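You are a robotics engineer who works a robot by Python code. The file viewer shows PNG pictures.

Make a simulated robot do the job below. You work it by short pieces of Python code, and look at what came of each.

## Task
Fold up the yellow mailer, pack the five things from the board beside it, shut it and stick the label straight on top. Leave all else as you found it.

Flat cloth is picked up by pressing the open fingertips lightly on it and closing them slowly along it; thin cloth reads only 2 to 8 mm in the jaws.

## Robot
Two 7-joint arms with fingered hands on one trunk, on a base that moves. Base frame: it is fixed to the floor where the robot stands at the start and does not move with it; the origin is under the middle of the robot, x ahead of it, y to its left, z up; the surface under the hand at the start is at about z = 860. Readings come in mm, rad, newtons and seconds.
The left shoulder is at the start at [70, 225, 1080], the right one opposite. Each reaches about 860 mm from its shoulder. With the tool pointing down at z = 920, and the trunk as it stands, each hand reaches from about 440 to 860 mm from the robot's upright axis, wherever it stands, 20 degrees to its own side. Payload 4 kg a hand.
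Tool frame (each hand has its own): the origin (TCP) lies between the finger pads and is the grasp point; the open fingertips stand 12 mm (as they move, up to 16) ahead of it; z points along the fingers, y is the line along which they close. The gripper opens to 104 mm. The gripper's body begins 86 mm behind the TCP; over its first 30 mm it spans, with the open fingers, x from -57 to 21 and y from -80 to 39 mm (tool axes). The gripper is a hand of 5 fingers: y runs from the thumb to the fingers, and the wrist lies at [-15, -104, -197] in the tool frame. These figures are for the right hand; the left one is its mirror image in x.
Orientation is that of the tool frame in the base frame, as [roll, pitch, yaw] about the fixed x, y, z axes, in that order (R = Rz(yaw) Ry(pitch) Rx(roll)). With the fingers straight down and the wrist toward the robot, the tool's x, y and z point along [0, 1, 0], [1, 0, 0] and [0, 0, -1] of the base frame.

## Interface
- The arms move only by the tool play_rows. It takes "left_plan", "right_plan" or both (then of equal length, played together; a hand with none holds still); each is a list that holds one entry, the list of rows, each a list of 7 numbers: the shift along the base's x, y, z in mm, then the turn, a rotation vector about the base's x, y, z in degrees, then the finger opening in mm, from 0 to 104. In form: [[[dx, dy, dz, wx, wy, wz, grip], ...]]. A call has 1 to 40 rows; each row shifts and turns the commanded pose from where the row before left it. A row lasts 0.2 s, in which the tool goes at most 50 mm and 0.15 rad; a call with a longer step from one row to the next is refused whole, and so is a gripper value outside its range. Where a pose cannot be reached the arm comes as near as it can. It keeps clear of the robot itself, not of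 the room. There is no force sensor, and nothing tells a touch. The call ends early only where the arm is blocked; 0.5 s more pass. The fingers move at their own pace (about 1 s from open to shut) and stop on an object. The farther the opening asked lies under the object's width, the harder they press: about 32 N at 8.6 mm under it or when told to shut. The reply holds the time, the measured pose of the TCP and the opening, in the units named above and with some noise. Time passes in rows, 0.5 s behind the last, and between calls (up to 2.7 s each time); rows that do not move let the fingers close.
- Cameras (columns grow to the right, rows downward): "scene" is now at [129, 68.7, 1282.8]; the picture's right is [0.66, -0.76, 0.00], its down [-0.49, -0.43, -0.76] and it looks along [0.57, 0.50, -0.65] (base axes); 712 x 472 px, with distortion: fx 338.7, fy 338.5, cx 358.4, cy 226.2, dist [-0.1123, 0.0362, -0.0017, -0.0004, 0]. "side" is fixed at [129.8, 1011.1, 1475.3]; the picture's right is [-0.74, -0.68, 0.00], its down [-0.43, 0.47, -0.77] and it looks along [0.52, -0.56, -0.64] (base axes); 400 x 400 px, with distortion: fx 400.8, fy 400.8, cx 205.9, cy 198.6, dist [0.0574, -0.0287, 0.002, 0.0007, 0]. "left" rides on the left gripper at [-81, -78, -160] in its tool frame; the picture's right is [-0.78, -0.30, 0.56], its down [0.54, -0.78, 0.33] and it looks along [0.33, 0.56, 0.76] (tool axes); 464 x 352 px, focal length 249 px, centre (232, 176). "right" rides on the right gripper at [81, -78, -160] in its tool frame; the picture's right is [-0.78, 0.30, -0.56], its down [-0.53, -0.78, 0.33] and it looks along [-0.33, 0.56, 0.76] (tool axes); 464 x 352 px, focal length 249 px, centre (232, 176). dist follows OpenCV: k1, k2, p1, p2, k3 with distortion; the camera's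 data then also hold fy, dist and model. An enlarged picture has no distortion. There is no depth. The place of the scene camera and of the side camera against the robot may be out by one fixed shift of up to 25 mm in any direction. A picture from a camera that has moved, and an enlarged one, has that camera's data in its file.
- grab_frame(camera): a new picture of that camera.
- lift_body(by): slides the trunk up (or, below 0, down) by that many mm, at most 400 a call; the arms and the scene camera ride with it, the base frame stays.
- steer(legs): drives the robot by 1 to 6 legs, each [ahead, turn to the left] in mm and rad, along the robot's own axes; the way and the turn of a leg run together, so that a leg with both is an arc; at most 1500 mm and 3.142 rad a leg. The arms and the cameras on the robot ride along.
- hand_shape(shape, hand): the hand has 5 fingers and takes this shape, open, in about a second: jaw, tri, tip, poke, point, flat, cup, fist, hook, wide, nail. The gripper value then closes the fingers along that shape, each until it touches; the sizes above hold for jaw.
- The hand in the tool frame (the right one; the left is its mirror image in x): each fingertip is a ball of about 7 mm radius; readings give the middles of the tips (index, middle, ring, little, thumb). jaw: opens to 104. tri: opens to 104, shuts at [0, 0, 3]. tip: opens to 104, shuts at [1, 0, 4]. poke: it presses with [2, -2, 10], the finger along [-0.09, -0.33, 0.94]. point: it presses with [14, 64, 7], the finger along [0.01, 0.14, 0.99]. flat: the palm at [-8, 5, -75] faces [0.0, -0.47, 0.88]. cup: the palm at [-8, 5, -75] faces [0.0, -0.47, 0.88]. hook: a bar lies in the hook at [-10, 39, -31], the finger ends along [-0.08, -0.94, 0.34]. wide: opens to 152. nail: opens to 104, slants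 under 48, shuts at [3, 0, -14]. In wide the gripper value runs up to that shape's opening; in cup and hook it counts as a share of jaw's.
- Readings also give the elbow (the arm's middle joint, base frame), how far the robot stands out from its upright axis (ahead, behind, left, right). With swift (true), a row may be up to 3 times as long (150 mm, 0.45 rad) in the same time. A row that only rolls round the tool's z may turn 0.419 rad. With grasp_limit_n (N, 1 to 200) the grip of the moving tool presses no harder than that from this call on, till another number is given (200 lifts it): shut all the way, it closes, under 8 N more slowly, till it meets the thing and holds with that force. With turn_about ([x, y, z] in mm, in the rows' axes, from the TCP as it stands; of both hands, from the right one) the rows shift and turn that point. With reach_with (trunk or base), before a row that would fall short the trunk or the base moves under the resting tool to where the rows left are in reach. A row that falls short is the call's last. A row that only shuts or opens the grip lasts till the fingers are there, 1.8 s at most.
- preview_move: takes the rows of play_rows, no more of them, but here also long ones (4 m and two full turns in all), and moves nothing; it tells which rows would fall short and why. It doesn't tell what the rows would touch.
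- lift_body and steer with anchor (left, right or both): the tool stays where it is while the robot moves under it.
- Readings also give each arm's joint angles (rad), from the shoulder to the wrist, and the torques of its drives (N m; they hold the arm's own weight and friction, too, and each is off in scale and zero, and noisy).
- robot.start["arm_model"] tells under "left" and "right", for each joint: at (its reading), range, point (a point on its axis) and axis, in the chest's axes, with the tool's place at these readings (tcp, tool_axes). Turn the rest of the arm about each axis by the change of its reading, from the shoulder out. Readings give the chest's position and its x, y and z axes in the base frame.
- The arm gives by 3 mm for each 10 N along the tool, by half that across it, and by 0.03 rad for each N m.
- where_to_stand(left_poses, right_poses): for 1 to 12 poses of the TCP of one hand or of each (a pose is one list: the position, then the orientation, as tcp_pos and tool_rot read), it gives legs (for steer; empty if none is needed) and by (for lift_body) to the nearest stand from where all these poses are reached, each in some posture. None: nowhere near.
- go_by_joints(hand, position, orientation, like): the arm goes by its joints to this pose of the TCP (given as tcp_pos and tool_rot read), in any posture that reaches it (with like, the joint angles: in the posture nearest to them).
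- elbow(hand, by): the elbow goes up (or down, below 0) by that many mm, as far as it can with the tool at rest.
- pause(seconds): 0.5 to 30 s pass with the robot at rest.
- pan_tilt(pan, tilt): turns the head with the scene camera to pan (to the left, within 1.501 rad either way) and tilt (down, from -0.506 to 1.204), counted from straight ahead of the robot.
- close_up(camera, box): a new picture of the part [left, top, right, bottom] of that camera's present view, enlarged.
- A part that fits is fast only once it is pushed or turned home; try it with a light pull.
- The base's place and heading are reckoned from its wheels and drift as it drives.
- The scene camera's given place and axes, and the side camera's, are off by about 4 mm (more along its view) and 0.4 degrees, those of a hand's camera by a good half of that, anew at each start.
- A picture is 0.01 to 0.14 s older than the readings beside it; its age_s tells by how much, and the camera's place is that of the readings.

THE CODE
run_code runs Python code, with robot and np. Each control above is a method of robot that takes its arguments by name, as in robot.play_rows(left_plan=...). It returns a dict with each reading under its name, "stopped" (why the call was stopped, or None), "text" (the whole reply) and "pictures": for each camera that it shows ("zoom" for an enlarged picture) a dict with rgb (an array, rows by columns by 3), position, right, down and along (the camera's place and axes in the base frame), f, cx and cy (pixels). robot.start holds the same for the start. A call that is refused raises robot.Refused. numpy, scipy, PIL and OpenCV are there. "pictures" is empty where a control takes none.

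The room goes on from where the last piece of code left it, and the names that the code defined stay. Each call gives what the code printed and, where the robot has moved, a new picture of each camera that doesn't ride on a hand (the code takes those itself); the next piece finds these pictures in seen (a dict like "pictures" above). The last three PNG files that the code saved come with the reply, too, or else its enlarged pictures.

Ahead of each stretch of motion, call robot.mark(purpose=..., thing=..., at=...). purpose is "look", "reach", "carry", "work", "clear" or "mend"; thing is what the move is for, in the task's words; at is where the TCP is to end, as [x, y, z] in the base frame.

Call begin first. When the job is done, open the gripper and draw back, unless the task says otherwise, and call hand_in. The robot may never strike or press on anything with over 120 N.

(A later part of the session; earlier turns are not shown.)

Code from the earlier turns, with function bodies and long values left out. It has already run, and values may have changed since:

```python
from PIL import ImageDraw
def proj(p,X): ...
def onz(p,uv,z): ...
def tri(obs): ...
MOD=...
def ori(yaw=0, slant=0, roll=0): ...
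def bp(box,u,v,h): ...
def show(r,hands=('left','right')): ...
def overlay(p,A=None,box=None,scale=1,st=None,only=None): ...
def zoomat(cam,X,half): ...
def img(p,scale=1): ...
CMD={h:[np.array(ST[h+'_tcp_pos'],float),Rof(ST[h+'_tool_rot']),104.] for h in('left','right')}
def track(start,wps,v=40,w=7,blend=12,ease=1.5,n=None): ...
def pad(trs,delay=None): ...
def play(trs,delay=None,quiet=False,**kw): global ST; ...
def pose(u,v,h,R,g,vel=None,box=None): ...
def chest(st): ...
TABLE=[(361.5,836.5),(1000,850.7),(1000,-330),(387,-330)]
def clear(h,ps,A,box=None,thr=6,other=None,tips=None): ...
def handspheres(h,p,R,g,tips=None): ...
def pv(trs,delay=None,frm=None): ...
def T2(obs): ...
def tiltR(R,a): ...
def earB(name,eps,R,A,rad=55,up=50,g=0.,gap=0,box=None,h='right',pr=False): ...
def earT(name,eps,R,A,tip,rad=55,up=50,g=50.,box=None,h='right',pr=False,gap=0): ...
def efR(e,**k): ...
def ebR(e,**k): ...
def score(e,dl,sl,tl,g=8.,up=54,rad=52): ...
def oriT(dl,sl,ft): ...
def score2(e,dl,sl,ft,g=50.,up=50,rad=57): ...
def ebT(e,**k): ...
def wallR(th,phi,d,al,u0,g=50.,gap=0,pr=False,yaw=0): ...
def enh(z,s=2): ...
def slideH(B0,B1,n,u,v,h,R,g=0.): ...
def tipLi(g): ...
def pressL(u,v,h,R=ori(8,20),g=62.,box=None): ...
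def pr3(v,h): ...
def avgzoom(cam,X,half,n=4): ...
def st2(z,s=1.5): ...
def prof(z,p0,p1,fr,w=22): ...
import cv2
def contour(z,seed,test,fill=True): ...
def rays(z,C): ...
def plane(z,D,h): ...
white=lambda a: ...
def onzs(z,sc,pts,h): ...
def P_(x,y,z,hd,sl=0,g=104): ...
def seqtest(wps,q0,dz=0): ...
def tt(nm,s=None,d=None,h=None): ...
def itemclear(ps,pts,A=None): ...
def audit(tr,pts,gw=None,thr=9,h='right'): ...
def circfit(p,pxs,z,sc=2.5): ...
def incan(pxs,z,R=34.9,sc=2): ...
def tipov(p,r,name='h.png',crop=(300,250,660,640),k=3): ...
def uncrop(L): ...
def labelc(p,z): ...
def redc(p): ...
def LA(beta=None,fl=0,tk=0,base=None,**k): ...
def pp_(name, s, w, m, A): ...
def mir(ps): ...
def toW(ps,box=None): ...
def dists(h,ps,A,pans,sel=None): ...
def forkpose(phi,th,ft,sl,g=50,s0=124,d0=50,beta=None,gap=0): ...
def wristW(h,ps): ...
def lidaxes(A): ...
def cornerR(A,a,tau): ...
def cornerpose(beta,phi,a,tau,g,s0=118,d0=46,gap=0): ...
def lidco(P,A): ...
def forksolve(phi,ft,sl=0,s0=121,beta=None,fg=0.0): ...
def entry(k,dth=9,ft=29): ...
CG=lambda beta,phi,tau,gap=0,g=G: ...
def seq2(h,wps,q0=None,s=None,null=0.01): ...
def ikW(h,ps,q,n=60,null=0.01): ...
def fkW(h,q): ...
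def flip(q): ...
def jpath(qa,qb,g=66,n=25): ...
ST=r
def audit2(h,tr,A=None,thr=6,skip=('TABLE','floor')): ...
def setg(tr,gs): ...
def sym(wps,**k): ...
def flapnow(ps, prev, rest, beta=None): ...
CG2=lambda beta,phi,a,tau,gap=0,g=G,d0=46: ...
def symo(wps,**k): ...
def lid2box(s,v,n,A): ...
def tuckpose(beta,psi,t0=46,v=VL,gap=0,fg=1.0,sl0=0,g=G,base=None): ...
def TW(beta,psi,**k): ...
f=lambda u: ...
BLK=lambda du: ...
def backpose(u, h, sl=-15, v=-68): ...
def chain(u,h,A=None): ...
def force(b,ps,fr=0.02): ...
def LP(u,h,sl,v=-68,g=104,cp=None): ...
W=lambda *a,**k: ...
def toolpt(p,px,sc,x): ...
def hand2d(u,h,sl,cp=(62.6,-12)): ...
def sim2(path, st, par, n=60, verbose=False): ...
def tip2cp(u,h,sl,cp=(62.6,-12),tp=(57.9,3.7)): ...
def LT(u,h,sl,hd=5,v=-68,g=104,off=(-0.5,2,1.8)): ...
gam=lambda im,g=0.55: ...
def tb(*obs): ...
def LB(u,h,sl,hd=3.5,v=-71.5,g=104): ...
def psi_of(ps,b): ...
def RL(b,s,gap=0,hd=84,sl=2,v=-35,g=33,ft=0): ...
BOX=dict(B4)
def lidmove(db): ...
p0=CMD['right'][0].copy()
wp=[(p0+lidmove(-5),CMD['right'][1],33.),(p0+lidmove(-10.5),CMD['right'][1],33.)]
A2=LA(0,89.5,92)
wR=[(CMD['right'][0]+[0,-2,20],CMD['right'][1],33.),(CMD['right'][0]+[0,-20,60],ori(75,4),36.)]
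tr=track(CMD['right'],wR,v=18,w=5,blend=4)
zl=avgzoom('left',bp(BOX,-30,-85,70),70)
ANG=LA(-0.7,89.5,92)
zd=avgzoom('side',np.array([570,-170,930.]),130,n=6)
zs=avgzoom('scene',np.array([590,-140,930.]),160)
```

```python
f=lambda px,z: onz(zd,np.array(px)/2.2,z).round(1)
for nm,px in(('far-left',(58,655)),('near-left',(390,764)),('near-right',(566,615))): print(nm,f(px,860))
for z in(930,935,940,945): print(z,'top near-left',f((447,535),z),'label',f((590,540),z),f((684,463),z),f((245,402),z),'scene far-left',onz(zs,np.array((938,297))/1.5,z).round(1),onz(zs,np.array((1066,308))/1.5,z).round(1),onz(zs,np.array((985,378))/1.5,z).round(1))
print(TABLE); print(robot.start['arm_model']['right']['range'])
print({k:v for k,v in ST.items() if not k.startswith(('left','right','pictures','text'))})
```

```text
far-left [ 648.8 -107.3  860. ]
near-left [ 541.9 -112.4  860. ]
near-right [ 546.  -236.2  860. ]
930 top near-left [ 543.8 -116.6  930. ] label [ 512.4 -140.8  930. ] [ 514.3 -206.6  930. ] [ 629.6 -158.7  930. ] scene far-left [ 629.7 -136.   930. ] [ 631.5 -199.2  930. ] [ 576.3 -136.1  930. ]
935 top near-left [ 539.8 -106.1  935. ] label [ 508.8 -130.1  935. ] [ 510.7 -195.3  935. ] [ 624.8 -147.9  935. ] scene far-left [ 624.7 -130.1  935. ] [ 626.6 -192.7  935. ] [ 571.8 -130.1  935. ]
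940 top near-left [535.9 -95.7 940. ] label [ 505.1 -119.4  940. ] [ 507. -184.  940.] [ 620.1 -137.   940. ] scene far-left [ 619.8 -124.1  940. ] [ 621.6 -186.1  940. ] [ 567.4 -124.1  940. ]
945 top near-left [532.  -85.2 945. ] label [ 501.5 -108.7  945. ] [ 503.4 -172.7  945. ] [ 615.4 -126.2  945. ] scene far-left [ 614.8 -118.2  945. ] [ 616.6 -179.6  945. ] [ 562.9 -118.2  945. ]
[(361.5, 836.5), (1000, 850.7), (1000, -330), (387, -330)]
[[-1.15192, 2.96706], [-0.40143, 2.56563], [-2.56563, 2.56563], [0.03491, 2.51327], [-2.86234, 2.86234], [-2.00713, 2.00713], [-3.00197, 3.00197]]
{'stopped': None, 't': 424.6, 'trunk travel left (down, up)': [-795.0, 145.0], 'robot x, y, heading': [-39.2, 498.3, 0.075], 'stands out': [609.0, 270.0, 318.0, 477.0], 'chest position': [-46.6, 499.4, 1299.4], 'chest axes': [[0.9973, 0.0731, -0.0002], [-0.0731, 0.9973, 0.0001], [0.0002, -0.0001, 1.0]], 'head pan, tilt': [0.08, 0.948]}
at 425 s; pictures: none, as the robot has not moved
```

```python
LZ=935.
print(bp(BOX,0,0,73),np.degrees(BOX['yaw']))
for dz in(0,100,160):
  for hd,sl in((0,72),(10,72),(0,62)):
    print('dz',dz,'hd',hd,'sl',sl)
    up=np.array([0,0,dz])
    seq2('right',[('mid',(np.array([470,150,1060.])+up,ori(35,40),36)),('pre',(np.array([460,-163,965.])+up,ori(hd,sl),36)),('grasp',(np.array([520,-163,LZ])+up,ori(hd,sl),36)),('carry',(np.array([470,200,1000.])+up,ori(hd,sl),0)),('place',(bp(BOX,-47,-15,102)+up,ori(hd,sl),0))])
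```

```text
[521.87 546.64 935.7 ] -1.0156916190785836
dz 0 hd 0 sl 72
  mid [-0.39  0.9   0.44  1.9   1.94 -0.65 -0.98] 0.0 0.54 [   1.   12. 1109.]
  pre [ 0.3   0.58  1.28  0.6   1.88 -1.36 -2.01] 0.0 0.56 [ 136.   89. 1047.]
  grasp [ 0.5   0.77  1.22  0.05  1.86 -1.38 -2.34] 26.0 0.02 [ 169.   45. 1106.]
  carry [-0.19 -0.27  0.61  1.88  2.03 -0.65 -2.03] 12.3 0.02 [-11. 352. 981.]
  place [-0.3  -0.38  0.04  1.58  2.51 -0.63 -2.98] 137.0 0.02 [ -41.  396. 1001.]
dz 0 hd 10 sl 72
  mid [-0.39  0.9   0.44  1.9   1.94 -0.65 -0.98] 0.0 0.54 [   1.   12. 1109.]
  pre [ 0.3   0.74  1.11  0.35  2.   -1.51 -2.04] 19.8 0.14 [ 132.   49. 1081.]
  grasp [ 0.32  0.72  0.86  0.35  2.26 -1.4  -2.1 ] 70.1 0.32 [ 143.   59. 1076.]
  carry [ 0.02 -0.35  0.91  1.83  1.72 -1.08 -1.77] 2072.5 0.02 [ 52. 380. 985.]
  place [-0.28 -0.38 -0.07  1.6   2.55 -0.56 -2.98] 50.8 0.02 [ -36.  399. 1000.]
dz 0 hd 0 sl 62
  mid [-0.39  0.9   0.44  1.9   1.94 -0.65 -0.98] 0.0 0.54 [   1.   12. 1109.]
  pre [ 0.2   0.54  1.17  0.85  1.81 -1.2  -1.8 ] 0.0 0.64 [ 116.  100. 1032.]
  grasp [ 0.47  0.71  1.2   0.3   1.7  -1.23 -2.13] 0.0 0.26 [ 171.   61. 1090.]
  carry [-0.29 -0.12  0.46  2.02  1.69 -0.39 -1.6 ] 0.0 0.21 [-39. 304. 979.]
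  place [-0.36 -0.38 -0.03  1.71  2.43 -0.37 -2.98] 151.7 0.02 [ -57.  397. 1005.]
dz 100 hd 0 sl 72
  mid [ 1.8   1.81 -1.94  2.    2.65 -0.34 -1.24] 0.0 0.08 [   8.  -49. 1279.]
  pre [ 2.95  2.41 -2.4   1.08  2.72 -0.87 -1.96] 17.2 0.02 [  25.   48. 1064.]
  grasp [ 2.95  2.34 -2.55  0.85  2.84 -0.91 -2.12] 156.1 0.02 [  31.   33. 1080.]
  carry [ 2.57  2.55 -2.55  2.36  1.54  0.43 -1.16] 386.3 0.02 [ -77.   76. 1066.]
  place [ 2.95  2.55 -2.55  2.49 -2.84  0.79 -2.8 ] 1177.4 0.02 [  18.   83. 1034.]
dz 100 hd 10 sl 72
  mid [ 1.8   1.81 -1.94  2.    2.65 -0.34 -1.24] 0.0 0.08 [   8.  -49. 1279.]
  pre [ 2.95  2.25 -2.55  0.83  2.84 -1.12 -1.96] 54.9 0.02 [  36.   16. 1100.]
  grasp [ 2.95  2.25 -2.55  0.62  2.7  -1.18 -1.99] 243.3 0.02 [  36.   16. 1101.]
  carry [ 2.74  2.55 -2.55  2.24  2.62 -0.12 -2.14] 286.1 0.02 [ -36.   79. 1048.]
  place [ 2.95  2.55 -2.55  2.49 -2.84  0.67 -2.98] 1395.8 0.02 [  18.   83. 1034.]
dz 100 hd 0 sl 62
  mid [ 1.8   1.81 -1.94  2.    2.65 -0.34 -1.24] 0.0 0.08 [   8.  -49. 1279.]
  pre [ 2.95  2.42 -2.32  1.2   2.36 -0.78 -1.65] 0.8 0.02 [  24.   48. 1064.]
  grasp [ 2.95  2.3  -2.55  0.97  2.67 -0.74 -1.91] 97.9 0.02 [  34.   24. 1090.]
  carry [ 1.13  1.45 -1.94  2.29  2.12  1.26 -0.94] 166.0 0.02 [ 114.  -41. 1268.]
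  place [ 0.35  0.24 -1.13  1.94  1.92  1.27 -1.82] 0.0 0.2 [163. 228. 997.]
dz 160 hd 0 sl 72
  mid [ 1.5   1.81 -1.5   2.02  2.54 -0.39 -0.99] 0.0 0.25 [   6.  -49. 1305.]
  pre [ 2.95  2.41 -2.3   1.25  2.55 -0.78 -1.75] 3.2 0.02 [  24.   45. 1067.]
  grasp [ 2.95  2.29 -2.55  1.02  2.84 -0.77 -2.02] 95.5 0.02 [  34.   22. 1092.]
  carry [ 1.39  1.47 -2.13  2.33  2.03  1.34 -0.92] 196.1 0.02 [ 110.  -43. 1280.]
  place [ 0.42  0.25 -1.15  1.98  1.82  1.28 -1.81] 0.0 0.16 [ 182.  226. 1006.]
dz 160 hd 10 sl 72
  mid [ 1.5   1.81 -1.5   2.02  2.54 -0.39 -0.99] 0.0 0.25 [   6.  -49. 1305.]
  pre [ 2.95  2.25 -2.42  1.02  2.73 -1.   -1.8 ] 9.1 0.02 [  35.   14. 1103.]
  grasp [ 2.95  2.19 -2.55  0.8   2.81 -1.04 -1.92] 152.1 0.02 [  41.    4. 1117.]
  carry [ 2.68  2.55 -2.55  2.32  1.96  0.08 -1.31] 210.1 0.02 [ -51.   78. 1053.]
  place [ 0.58  0.42 -1.3   2.05  1.96  1.26 -1.67] 261.6 0.02 [ 221.  174. 1044.]
dz 160 hd 0 sl 62
  mid [ 1.5   1.81 -1.5   2.02  2.54 -0.39 -0.99] 0.0 0.25 [   6.  -49. 1305.]
  pre [ 2.86  2.34 -2.28  1.33  2.34 -0.69 -1.48] 0.0 0.11 [   9.   30. 1085.]
  grasp [ 2.95  2.22 -2.55  1.13  2.66 -0.62 -1.77] 35.4 0.02 [  38.   10. 1108.]
  carry [ 1.2   1.56 -1.81  2.41  2.28  1.14 -1.05] 53.2 0.02 [  84.  -48. 1286.]
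  place [ 0.45  0.22 -1.12  2.06  2.05  1.35 -1.99] 0.0 0.07 [ 191.  236. 1009.]
at 425 s; pictures: none, as the robot has not moved
```

```python
rng_=np.random.default_rng(0)
def sols(h,ps,n=40):
    m=MOD[h]; out=[]
    for i in range(n):
        q0=m['rng'].mean(1)+(rng_.random(7)-.5)*(m['rng'][:,1]-m['rng'][:,0])*0.8
        q,e,mg,P=ikW(h,ps,q0,90,0.02)
        if e<1 and not any(np.abs(q-o[0]).max()<0.7 for o in out): c,Rc=chest(ST); out.append((q,mg,Rc@P[3]+c))
    return sorted(out,key=lambda o:-o[1])
for dz in(0,140):
  for sl in(70,55):
    up=np.array([0,0,dz])
    for nm,ps in(('grasp',(np.array([520,-163,LZ])+up,ori(0,sl),36)),('place',(bp(BOX,-47,-15,102)+up,ori(0,sl),0))):
        print(dz,sl,nm)
        for q,mg,el in sols('right',ps,25)[:5]: print('   ',q.round(2),round(mg,2),(el-up).round())
```

```text
0 70 grasp
0 70 place
    [ 0.2   0.18 -1.08  1.55 -1.67 -1.17  1.8 ] 0.58 [115. 243. 980.]
    [-0.07 -0.03 -0.69  1.55  1.04  0.83 -1.21] 0.37 [ 32. 303. 970.]
0 55 grasp
    [ 0.19  1.03 -0.43  0.58  0.44  0.89  0.79] 0.55 [ 111.    6. 1128.]
    [ 0.31  0.67  0.86  0.58 -1.2   1.03  1.23] 0.55 [ 142.   70. 1065.]
    [ 0.45  0.6   1.23  0.58  1.48 -1.17 -1.89] 0.55 [ 173.   86. 1067.]
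0 55 place
    [ 0.21  0.2  -1.06  1.74 -1.28 -1.15  1.48] 0.6 [122. 236. 982.]
    [-0.14 -0.12 -0.61  1.74  1.5   0.65 -1.73] 0.28 [  7. 328. 974.]
140 70 grasp
    [-0.13  1.26 -0.27  0.97  0.93  0.92  0.55] 0.94 [  68.  -32. 1053.]
    [-0.12  0.99  0.27  0.97  0.17  0.77  0.87] 0.94 [ 57.   1. 983.]
    [ 0.24  0.62  0.94  0.97 -1.11  0.99  1.43] 0.94 [128.  82. 910.]
    [ 0.51  1.42 -1.29  0.97  1.38  1.12  0.44] 0.89 [ 102.  -40. 1101.]
    [ 0.47  0.52  1.25  0.97  1.58 -1.22 -1.65] 0.79 [184. 111. 915.]
140 70 place
    [ 0.22  0.16 -0.98  1.96  1.71  1.07 -1.83] 0.56 [124. 251. 841.]
    [ 0.11  0.08 -0.87  1.96 -1.51 -0.93  1.29] 0.48 [ 91. 273. 833.]
140 55 grasp
    [ 0.23  1.55 -0.93  1.13  1.22  0.8   0.53] 1.01 [  80.  -48. 1141.]
    [ 0.29  0.61  1.    1.13 -1.61  1.03  1.82] 0.98 [139.  84. 912.]
    [ 0.32  0.59  1.03  1.13  1.48 -1.06 -1.33] 0.95 [147.  89. 912.]
    [-0.28  1.08  0.39  1.13 -0.15  0.52  1.24] 0.87 [  38.  -16. 1012.]
    [ 1.02  1.56 -1.74  1.13  1.25  0.81  0.52] 0.82 [  82.  -48. 1144.]
140 55 place
    [ 0.23  0.08 -0.91  2.07 -1.07 -1.17  0.96] 0.44 [128. 277. 841.]
    [ 0.34  0.15 -1.    2.07  2.12  1.29 -2.11] 0.44 [161. 256. 853.]
    [ 1.98 -0.26 -2.52  2.07 -2.63  1.9  -0.38] 0.05 [ 328.  398. 1269.]
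at 425 s; pictures: none, as the robot has not moved
```

```python
DZ=100; up=np.array([0,0,DZ]); SL=70
pre=(np.array([440,-160,965.])+up,ori(0,SL),36)
q0=np.array(ST['right_joint angles'])
qp,e,mg,P=ikW('right',pre,[0,1.15,-0.3,1.1,0.8,0.8,0.5],80,0.01); print(qp,e,mg)
for t in np.linspace(0,1,11):
    q=q0+(qp-q0)*t; r=fkW('right',q); p,R=r[0],r[1]; N,C,rr=handspheres('right',p,R,36)
    print(round(t,1),p.round(),'z',R[:,2].round(2),'minz',(C[:,2]-rr).min().round(),'maxx',(C[:,0]+rr).max().round(),clear('right',(p,R,36),ANG,thr=15))
seq2('right',[('grasp',(np.array([520,-163,LZ])+up,ori(0,SL),36)),('peel',(np.array([470,-163,990.])+up,ori(0,SL),0)),('c1',(np.array([460,50,1000.])+up,ori(0,SL),0)),('carry',(np.array([460,250,1000.])+up,ori(0,SL),0)),('c2',(np.array([460,420,1000.])+up,ori(0,SL),0)),('place',(bp(BOX,-47,-15,102)+up,ori(0,SL),0)),('low',(bp(BOX,-47,-15,94)+up,ori(0,55),0)),('back',(bp(BOX,-120,-15,100)+up,ori(0,55),0))],q0=qp,s=pre)
wL=[(CMD['left'][0]+[-10,10,70],ori(-3,20),90),pose(-70,120,225,ori(-45,10),50),pose(10,170,135+DZ,ori(-80,5),30)]
print('left'); seq2('left',[(str(i),w) for i,w in enumerate(wL)]+[('press',pose(45,-15,84+DZ,ori(-90,0),30)),('press2',pose(-45,-15,84+DZ,ori(-90,0),30))])
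trL=track(CMD['left'],wL,v=45,w=7,blend=20)
for ps in trL: print(ps[0].round(),clear('left',ps,ANG,thr=15,other=CMD['right']))
```

```text
[-0.69  1.13  0.34  1.17  0.77  0.93  0.57] 2.514504965682857e-13 0.4626405230295607
0.0 [ 499.  470. 1006.] z [ 0.02  0.07 -1.  ] minz 994.0 maxx 559.0 
0.1 [538. 435. 980.] z [ 0.05  0.22 -0.98] minz 964.0 maxx 601.0 
0.2 [572. 378. 953.] z [ 0.13  0.31 -0.94] minz 934.0 maxx 632.0 
0.3 [594. 302. 927.] z [ 0.26  0.34 -0.9 ] minz 907.0 maxx 645.0 
0.4 [600. 213. 909.] z [ 0.4   0.31 -0.86] minz 886.0 maxx 641.0 
0.5 [590. 120. 902.] z [ 0.53  0.23 -0.81] minz 878.0 maxx 623.0 
0.6 [567.  31. 910.] z [ 0.65  0.13 -0.75] minz 884.0 maxx 596.0 
0.7 [536. -45. 934.] z [ 0.75  0.03 -0.66] minz 906.0 maxx 563.0 
0.8 [ 502. -104.  972.] z [ 0.83 -0.03 -0.55] minz 941.0 maxx 526.0 
0.9 [ 469. -143. 1017.] z [ 0.9  -0.05 -0.44] minz 964.0 maxx 491.0 
1.0 [ 440. -160. 1065.] z [ 0.94  0.   -0.34] minz 989.0 maxx 459.0 
  grasp [-0.02  1.08 -0.13  0.82  0.57  0.93  0.68] 0.0 0.56 [  77.   -8. 1140.]
  peel [-0.59  1.15  0.34  1.16  0.7   0.84  0.62] 0.0 0.57 [   6.  -27. 1182.]
  c1 [-0.55  0.6   0.51  1.96  0.4   0.24  0.37] 0.0 0.52 [ -69.   76. 1063.]
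  carry [-0.38  0.1   0.17  2.27  0.11 -0.04  0.05] 0.0 0.25 [-61. 238. 987.]
  c2 [-0.38 -0.37 -0.19  2.19 -0.18  0.04 -0.24] 0.0 0.04 [ -65.  394. 1007.]
  place [-0.26 -0.35 -0.45  1.86  0.78  0.38 -1.29] 31.7 0.02 [-31. 397. 998.]
  low [-0.04 -0.09 -0.7   1.98  1.87  0.81 -2.15] 0.0 0.07 [ 40. 322. 971.]
  back [-0.04  0.08 -0.97  2.12  1.8   1.1  -2.08] 0.0 0.39 [ 38. 270. 969.]
left
  0 [ 0.71  0.23 -1.49  2.24 -0.27 -1.87  1.32] 0.0 0.12 [ 216.  798. 1053.]
  1 [ 1.05  0.97 -1.05  2.05  1.26 -0.95  0.12] 0.0 0.15 [ 165. 1004. 1208.]
  2 [ 1.23  0.69 -1.01  1.29  1.82 -1.39 -0.98] 0.0 0.5 [ 246.  943. 1220.]
  press [ 1.29  0.19 -1.15  0.95  1.67 -1.33 -1.02] 0.0 0.59 [ 319.  796. 1216.]
  press2 [ 1.2   0.41 -1.19  1.49  1.62 -1.26 -0.72] 0.0 0.63 [ 289.  865. 1194.]
[349. 475. 947.] 
[345. 482. 985.] 
[ 352.  500. 1010.] 
[ 368.  528. 1024.] 
[ 386.  556. 1037.] 
[ 403.  584. 1049.] 
[ 420.  612. 1062.] 
[ 437.  640. 1075.] 
[ 454.  665. 1086.] 
[ 470.  677. 1090.] 
[ 485.  686. 1092.] 
[ 500.  696. 1093.] 
[ 516.  705. 1095.] 
[ 530.  713. 1097.] 
[ 535.  716. 1098.]
at 425 s; pictures: none, as the robot has not moved
```

```python
def route(DZ,SL=70,mid=(np.array([490,180,1060.]),35,35)):
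    up=np.array([0,0,DZ])
    return [(mid[0],ori(mid[1],mid[2]),36),(np.array([440,-160,965.])+up,ori(0,SL),36),(np.array([520,-163,LZ])+up,ori(0,SL),36),(np.array([480,-163,985.])+up,ori(0,SL),36),(np.array([490,200,990.])+up,ori(0,SL),36),(bp(BOX,-47,-15,125)+up,ori(0,SL),36),(bp(BOX,-47,-15,102)+up,ori(0,SL),36),(bp(BOX,-47,-15,95)+up,ori(0,58),36),(bp(BOX,-120,-25,100)+up,ori(0,58),36)]
for DZ in(50,100,150):
    tr=track(CMD['right'],route(DZ),v=45,w=7,blend=0); print(DZ,end=' '); pv({'right':tr})
```

```text
50 40 rows; right hand would fall short: row 31, 32, 33, 34, 35 (row 31: the arm would meet the robot's body; short by 33.0 mm and 0.0 rad; the last pose is in reach with the trunk moved by 100.0 mm; with reach_with the robot looks for a place from which the rows are in reach) right 
100 39 rows; right hand would fall short: row 33, 34, 35 (row 33: the arm would meet the other arm; short by 33.0 mm and 0.0 rad; the last pose is in reach with the trunk moved by -100.0 mm; with reach_with the robot looks for a place from which the rows are in reach) right 
150 40 rows; right hand would fall short: row 34, 35, 36 (row 34: the arm would meet the other arm; short by 11.0 mm and 0.0 rad; the last pose is in reach with the trunk moved by -50.0 mm; with reach_with the robot looks for a place from which the rows are in reach) right
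at 425 s; pictures: scene, side
```

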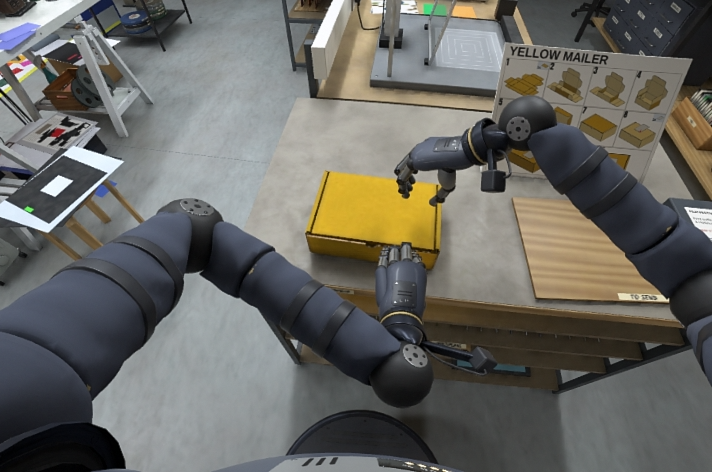

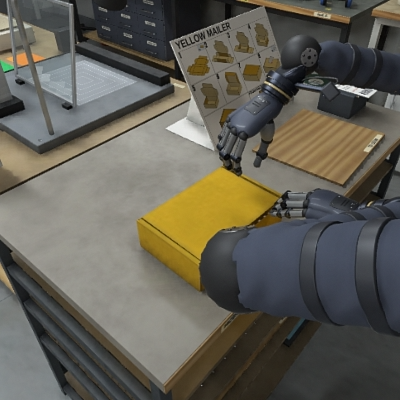

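```python
for DZ in(60,100,150):
    wL=[(CMD['left'][0]+[-10,10,70],ori(-3,20),90),pose(-70,120,125+DZ,ori(-45,10),50),pose(10,170,135+DZ,ori(-80,5),30)]
    trL=track(CMD['left'],wL,v=45,w=7,blend=20)
    tr=track(CMD['right'],route(DZ),v=45,w=7,blend=0); print(DZ,end=' '); pv({'right':tr,'left':trL})
```

```text
60 40 rows; right hand would fall short: row 31, 32, 33, 34, 35, 36 (row 31: the arm would meet the robot's body; short by 38.0 mm and 0.0 rad; the last pose is in reach with the trunk moved by 100.0 mm; with reach_with the robot looks for a place from which the rows are in reach) left 
100 39 rows; every row is in reach left 
150 40 rows; every row is in reach left
at 425 s; pictures: scene, side
```

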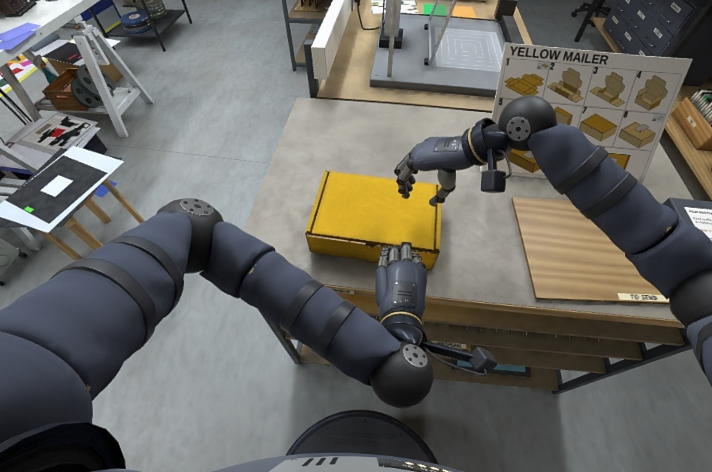

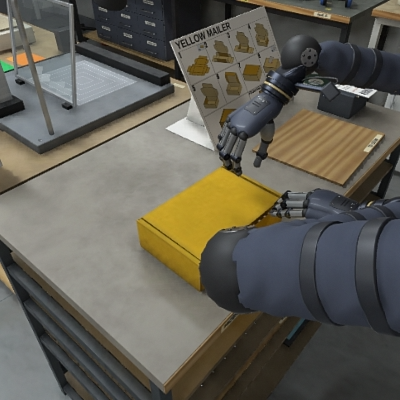

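```python
DZ=120
wL=[(CMD['left'][0]+[-10,10,70],ori(-3,20),90),pose(-70,120,115+DZ,ori(-45,10),50),pose(10,175,135+DZ,ori(-80,5),30)]
trL=track(CMD['left'],wL,v=42,w=6.5,blend=20)
wR=route(DZ,mid=(np.array([490,180,1070.]),35,35))[:2]
trR=track(CMD['right'],wR,v=42,w=6.5,blend=30)
P=pad({'left':trL,'right':trR},None)
for a,b in zip(P['left'],P['right']):
    s=clear('right',b,ANG,thr=20,other=a)+clear('left',a,ANG,thr=15)
    if s: print(s)
robot.mark(purpose='reach',thing='label',at=[440,-160,965])
if pv({'left':trL,'right':trR}): play({'left':trL,'right':trR})
zd=avgzoom('side',np.array([570,-165,930.]),110,n=6); gam(img(zd,2.2),0.7).save('z3.png')
zs=avgzoom('scene',np.array([740,80,960.]),190); gam(img(zs,1.5),0.7).save('z2.png')
pr=robot.grab_frame(camera='right')['pictures']['right']; img(pr,2).save('z.png')
```

```text
18 rows; every row is in reach left 
t 429.2 stopped: None base [-39.2, 498.3, 0.075] chest z 1300.5
left [536.9, 723.0, 1117.3] [3.055, 0.005, 0.154] grip 31.4 jaw 
   q [1.644, 0.756, -1.679, 1.269, 2.293, -1.161, -1.134] tau [18.58, 0.21, 9.75, -0.22, 0.84, 0.44, 0.06] elbow [241.1, 962.5, 1317.3]
right [439.8, -160.9, 1084.2] [1.92, -0.004, 1.569] grip 37.2 jaw 
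   q [-0.188, 0.658, 0.899, 1.216, 2.459, -0.859, -1.745] tau [3.8, 15.44, 3.67, 6.34, 0.7, -0.17, 0.04] elbow [18.4, 65.8, 1050.0]
left off [ 1.93  1.56 -0.4 ] [-0.01  0.29 -0.16] tips [[-6.3, 21.2, 4.1], [11.8, 22.3, 4.4], [27.3, 22.7, 0.8], [41.2, 25.4, -11.8], [0.0, -23.3, 2.8]]
right off [-0.2 -0.9 -0.8] [ 0.23  0.01 -0.1 ] tips [[5.9, 24.9, 3.9], [-11.6, 25.7, 3.7], [-26.9, 25.1, -0.7], [-43.0, 27.3, -12.1], [0.6, -25.6, 2.7]]
at 429 s; pictures: scene, side, z3.png, z2.png, z.png
```

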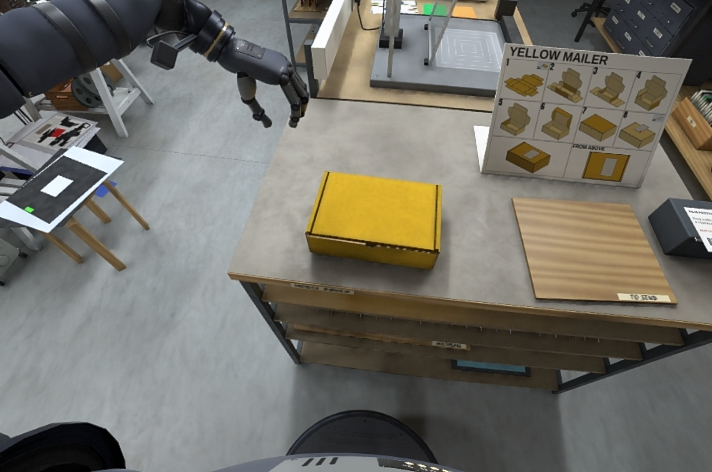

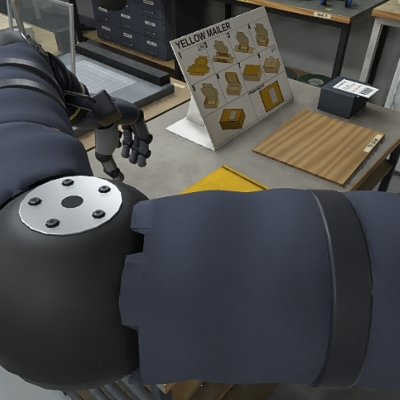

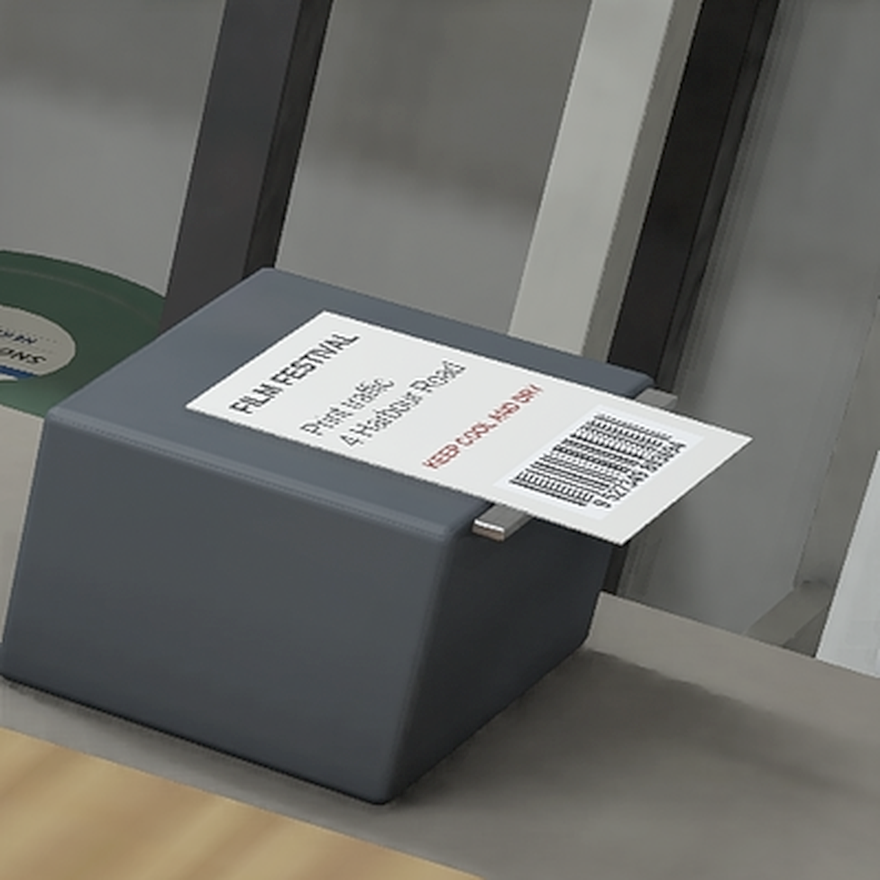

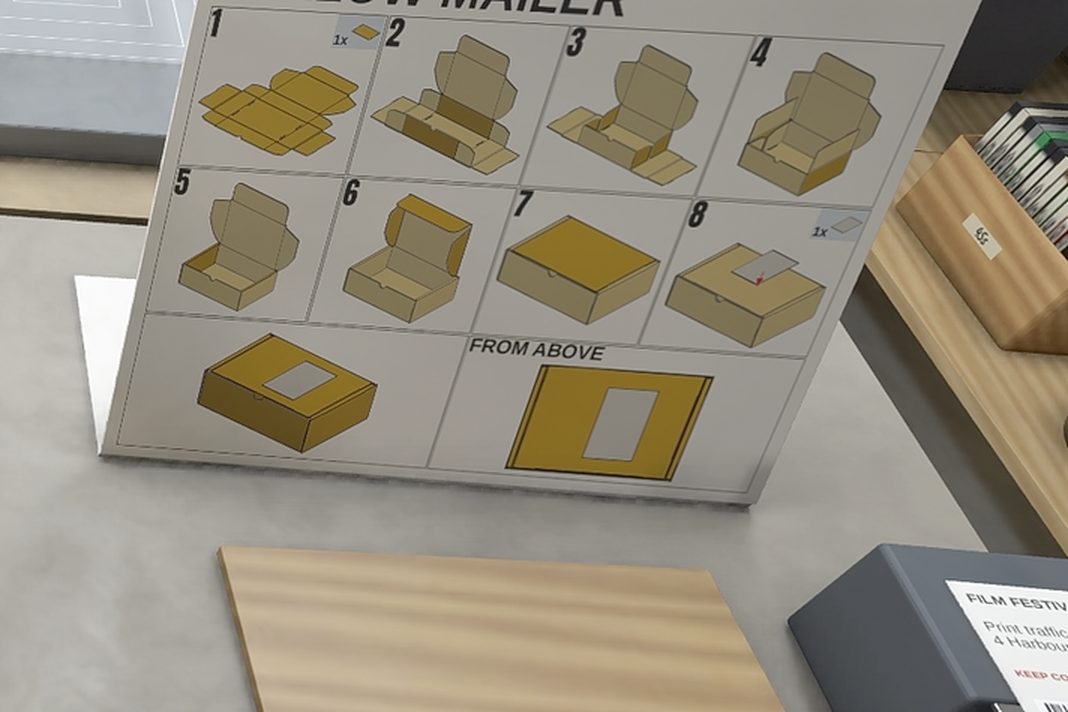

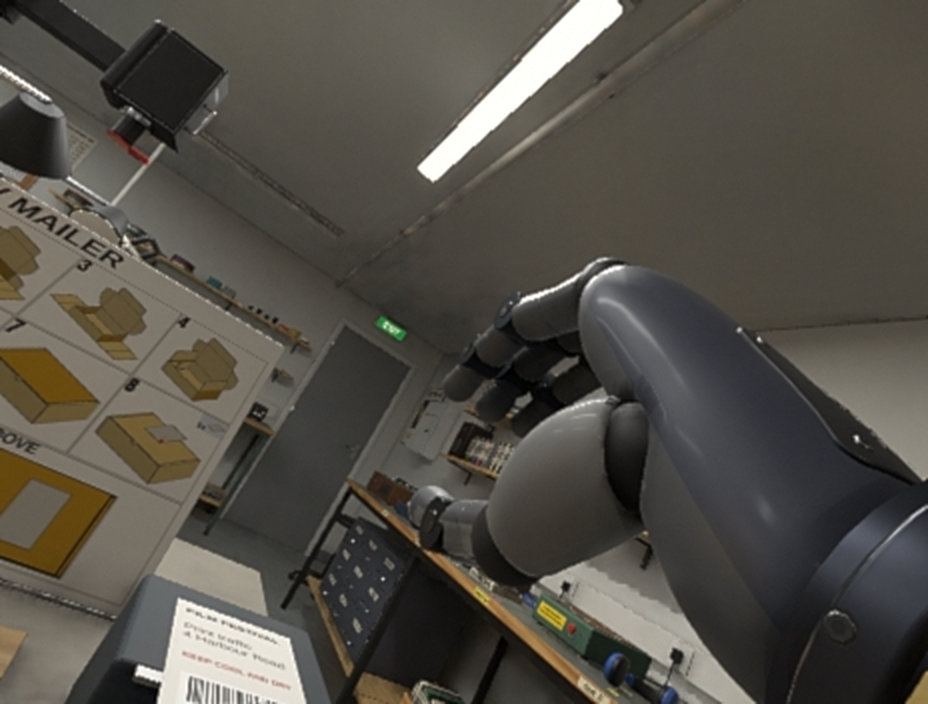

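```python
T_=lambda *obs: tri([(p,np.array(px)/sc) for p,px,sc in obs])
print('far-left',T_((zd,(187,408),2.2),(pr,(178,598),2),(zs,(946,580),1.5)))
print('far-left side+right',T_((zd,(187,408),2.2),(pr,(178,598),2)))
print('far-right',T_((zd,(325,312),2.2),(pr,(292,626),2)))
for z in(934,935,936):
    print(z,[onz(zd,np.array(px)/2.2,z).round(1) for px in((187,408),(325,312),(752,438),(620,544))],'bar',onz(zd,np.array((503,531))/2.2,z-1).round(1))
zc=avgzoom('scene',onz(zs,np.array((610,422))/1.5,905),65,n=6); gam(img(zc,1.5),0.7).save('z2.png')
zr=robot.close_up(camera='right',box=[40,270,180,352])['pictures']['zoom']; img(zr,2).save('z.png')
```

```text
far-left (array([ 621.28, -125.64,  937.17]), [0.2586502480980612, 1.0973296219556505, 1.3296732981001373])
far-left side+right (array([ 621.12, -125.12,  936.71]), [0.41571056262650835, 0.4157105626263782])
far-right (array([ 622.01, -197.7 ,  941.6 ]), [2.6185008942603525, 2.6185008942602126])
934 [array([ 624.1, -131.8,  934. ]), array([ 626.4, -208.7,  934. ]), array([ 511.7, -210.3,  934. ]), array([ 509.9, -132.6,  934. ])] bar [ 534.6 -122.5  933. ]
935 [array([ 623.2, -129.7,  935. ]), array([ 625.4, -206.4,  935. ]), array([ 511., -208.,  935.]), array([ 509.2, -130.5,  935. ])] bar [ 533.8 -120.3  934. ]
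936 [array([ 622.3, -127.6,  936. ]), array([ 624.5, -204.1,  936. ]), array([ 510.2, -205.7,  936. ]), array([ 508.5, -128.3,  936. ])] bar [ 533.1 -118.2  935. ]
at 429 s; pictures: z2.png, z.png
```

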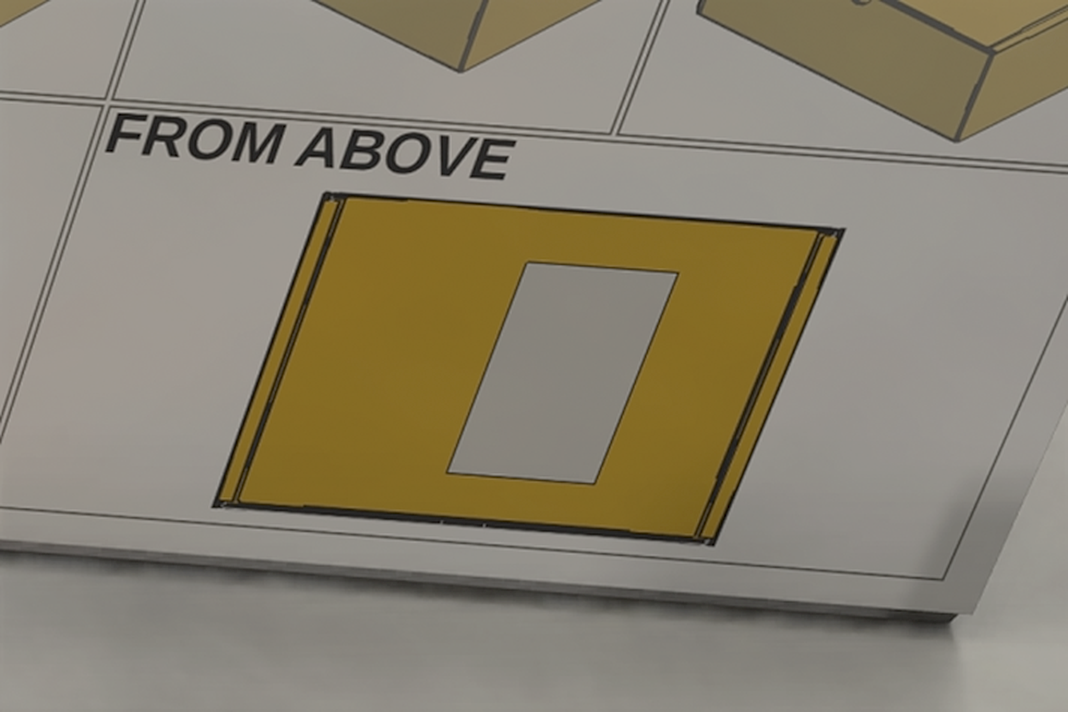

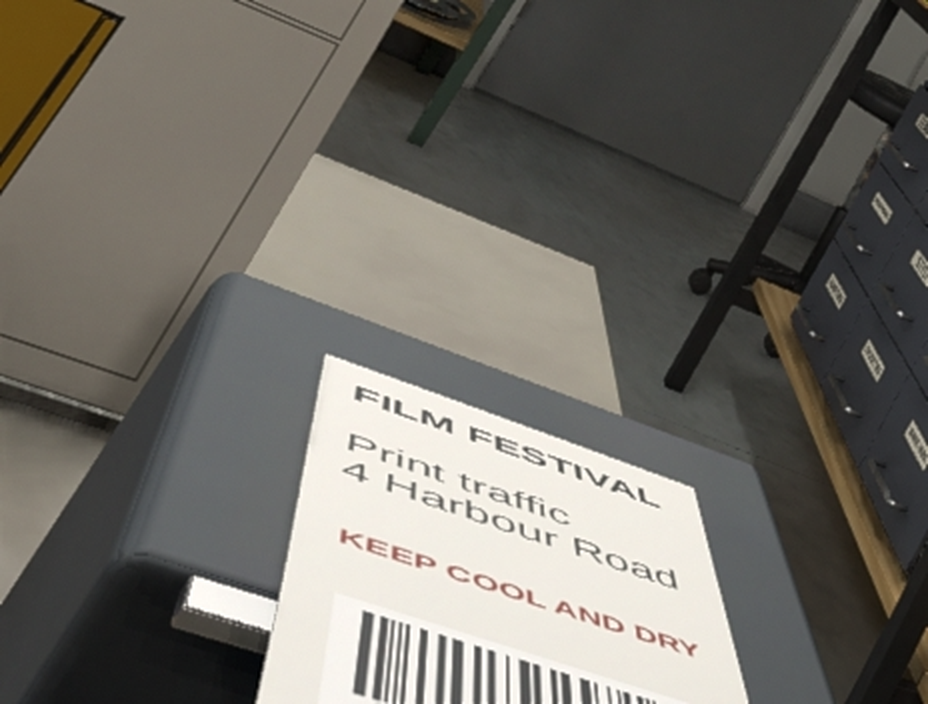

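```python
Hm=cv2.getPerspectiveTransform(np.float32([(325,193),(845,229),(714,545),(213,507)]),np.float32([(87,130),(87,-130),(-87,-130),(-87,130)]))
q=cv2.perspectiveTransform(np.float32([[(527,262),(679,273),(595,484),(447,473)]]),Hm)[0]; print(q.round(1),q.mean(0))
print('far-left',T_((zd,(187,408),2.2),(zr,(325,354),2)))
print('far-right',T_((zd,(325,312),2.2),(zr,(695,489),2)))
for z in(935,936.5,938):
    print(z,[onz(zr,np.array(px)/2,z).round(1) for px in((325,354),(695,489),(257,703),(747,703),(191,576),(185,603))])
```

```text
[[ 58.2  18.1]
 [ 58.1 -58.3]
 [-58.3 -58.3]
 [-58.4  17.9]] [ -0.11 -20.17]
far-left (array([ 621.19, -125.31,  936.55]), [0.47971065107124267, 0.4797106510715643])
far-right (array([ 623.6 , -202.13,  936.36]), [0.4835071809966422, 0.48350718099645784])
935 [array([ 624.1, -125.6,  935. ]), array([ 626. , -202.8,  935. ]), array([ 515.2, -127.7,  935. ]), array([ 553. , -203.8,  935. ]), array([ 538.5, -115.2,  935. ]), array([ 531.8, -115.6,  935. ])]
936.5 [array([ 620. , -125. ,  936.5]), array([ 621.9, -201.4,  936.5]), array([ 512.3, -127.1,  936.5]), array([ 549.7, -202.3,  936.5]), array([ 535.4, -114.8,  936.5]), array([ 528.7, -115.2,  936.5])]
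938 [array([ 615.9, -124.5,  938. ]), array([ 617.7, -200. ,  938. ]), array([ 509.4, -126.6,  938. ]), array([ 546.4, -200.9,  938. ]), array([ 532.2, -114.4,  938. ]), array([ 525.7, -114.8,  938. ])]
at 429 s; pictures: none, as the robot has not moved
```

```python
robot.mark(purpose='reach',thing='label',at=[440,-161,964])
r=robot.lift_body(by=-120); ST=r; show(r)
for h in('left','right'): CMD[h][0]=CMD[h][0]+np.array([0,0,-120.]); print(h,np.array(ST[h+'_tcp_pos'])-CMD[h][0])
pr=robot.grab_frame(camera='right')['pictures']['right']
LAB=np.array([(621,-125.3,936.5),(623,-202,936.5),(510,-204.3,936.5),(508,-127.3,936.5)])
def ovl(p,sc,Q,col=(255,0,255,200)):
    im=overlay(p,ANG,BOX,sc,ST,only=['lid']); d=ImageDraw.Draw(im,'RGBA'); P=proj(p,np.vstack([Q,Q[:1]]))*sc; d.line([tuple(x) for x in P],fill=col); return im
zr=zoomat('right',np.array([520,-165,945.]),65); gam(ovl(zr,2,LAB),0.7).save('z.png')
```

```text
t 431.2 stopped: None base [-39.2, 498.3, 0.075] chest z 1180.5
left [536.6, 723.0, 998.6] [3.055, 0.003, 0.154] grip 31.4 jaw 
   q [1.663, 0.754, -1.71, 1.267, 2.316, -1.152, -1.143] tau [17.61, -0.97, 9.65, -0.87, 0.81, 0.52, 0.0] elbow [247.3, 958.8, 1203.4]
right [439.6, -161.4, 964.8] [1.92, -0.003, 1.569] grip 37.2 jaw 
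   q [-0.194, 0.661, 0.895, 1.22, 2.466, -0.853, -1.747] tau [4.71, 14.88, 3.25, 5.91, 0.76, -0.36, -0.04] elbow [19.1, 58.6, 930.0]
left [1.63 1.56 0.9 ]
right [-0.4 -1.4 -0.2]
at 431 s; pictures: scene, side, z.png
```

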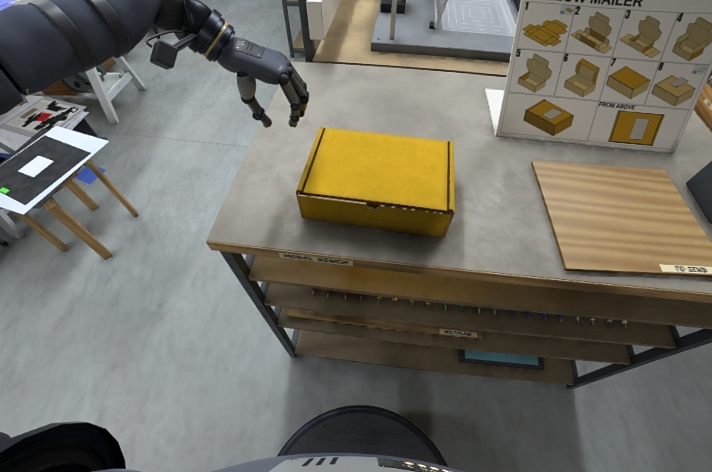

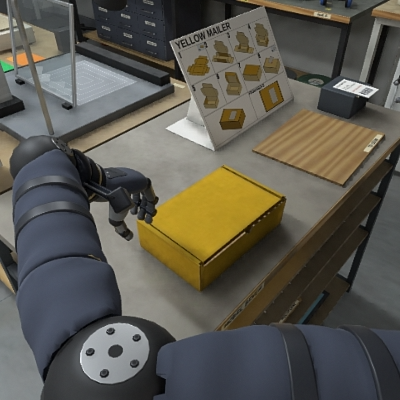

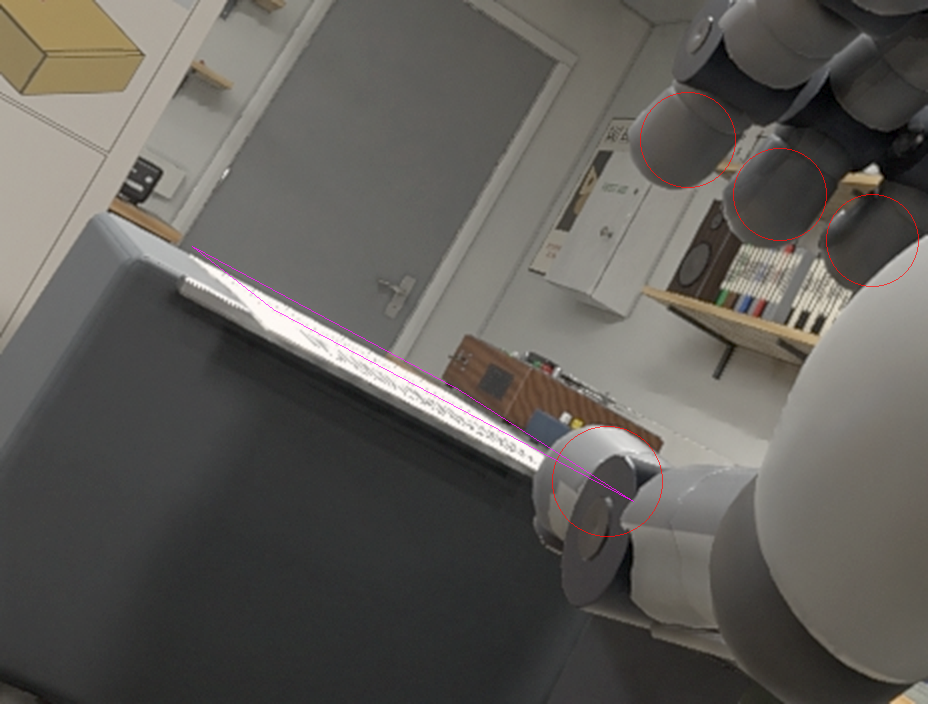

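```python
HD=0.9; SL=76
gp=np.array([518.5,-165.0,935.3])
wR=[(gp+[-40,0,2],ori(HD,SL),30),(gp,ori(HD,SL),26)]
tr=track(CMD['right'],wR,v=18,w=4,blend=8)
N,C,rr=handspheres('right',gp,ori(HD,SL),26); print('min z',[(n,round(c[0]),round(c[2]-r)) for n,c,r in zip(N,C,rr) if c[2]-r<880])
robot.mark(purpose='reach',thing='label',at=[float(x) for x in gp])
if pv({'right':tr}): play({'right':tr})
LAB[:,2]=[934.5,934.5,933.5,933.5]
zr=zoomat('right',gp,45); gam(ovl(zr,2,LAB),0.7).save('z.png')
zd=avgzoom('side',np.array([530,-165,930.]),90,n=4); gam(ovl(zd,2.2,LAB),0.7).save('z3.png')
```

```text
min z [('flange', 366, 872), ('flange', 360, 870), ('flange', 354, 867), ('wrist', 302, 836), ('wrist', 301, 836), ('cam', 332, 871), ('cam', 330, 870)]
7 rows; every row is in reach right 
t 433.0 stopped: None base [-39.2, 498.3, 0.075] chest z 1180.9
left [536.5, 723.9, 997.9] [3.055, 0.005, 0.154] grip 31.4 jaw 
   q [1.662, 0.754, -1.71, 1.267, 2.316, -1.15, -1.145] tau [17.85, -0.65, 9.94, -0.94, 0.9, 0.39, 0.04] elbow [247.3, 958.8, 1203.4]
right [518.3, -166.2, 935.1] [1.819, -0.002, 1.586] grip 26.5 jaw 
   q [0.23, 0.689, 0.791, 0.749, 2.4, -1.077, -1.981] tau [8.31, 15.43, 1.3, 6.92, 0.74, -0.41, 0.05] elbow [126.7, 62.7, 944.0]
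left off [1.53 2.46 0.2 ] [-0.01  0.29 -0.16] tips 
right off [-0.2 -1.2 -0.2] [ 0.11  0.22 -0.03] tips [[6.2, 19.5, 4.4], [-11.3, 19.7, 4.4], [-27.9, 21.2, -0.5], [-41.7, 23.0, -12.1], [0.3, -20.5, 3.3]]
at 433 s; pictures: scene, side, z.png, z3.png
```

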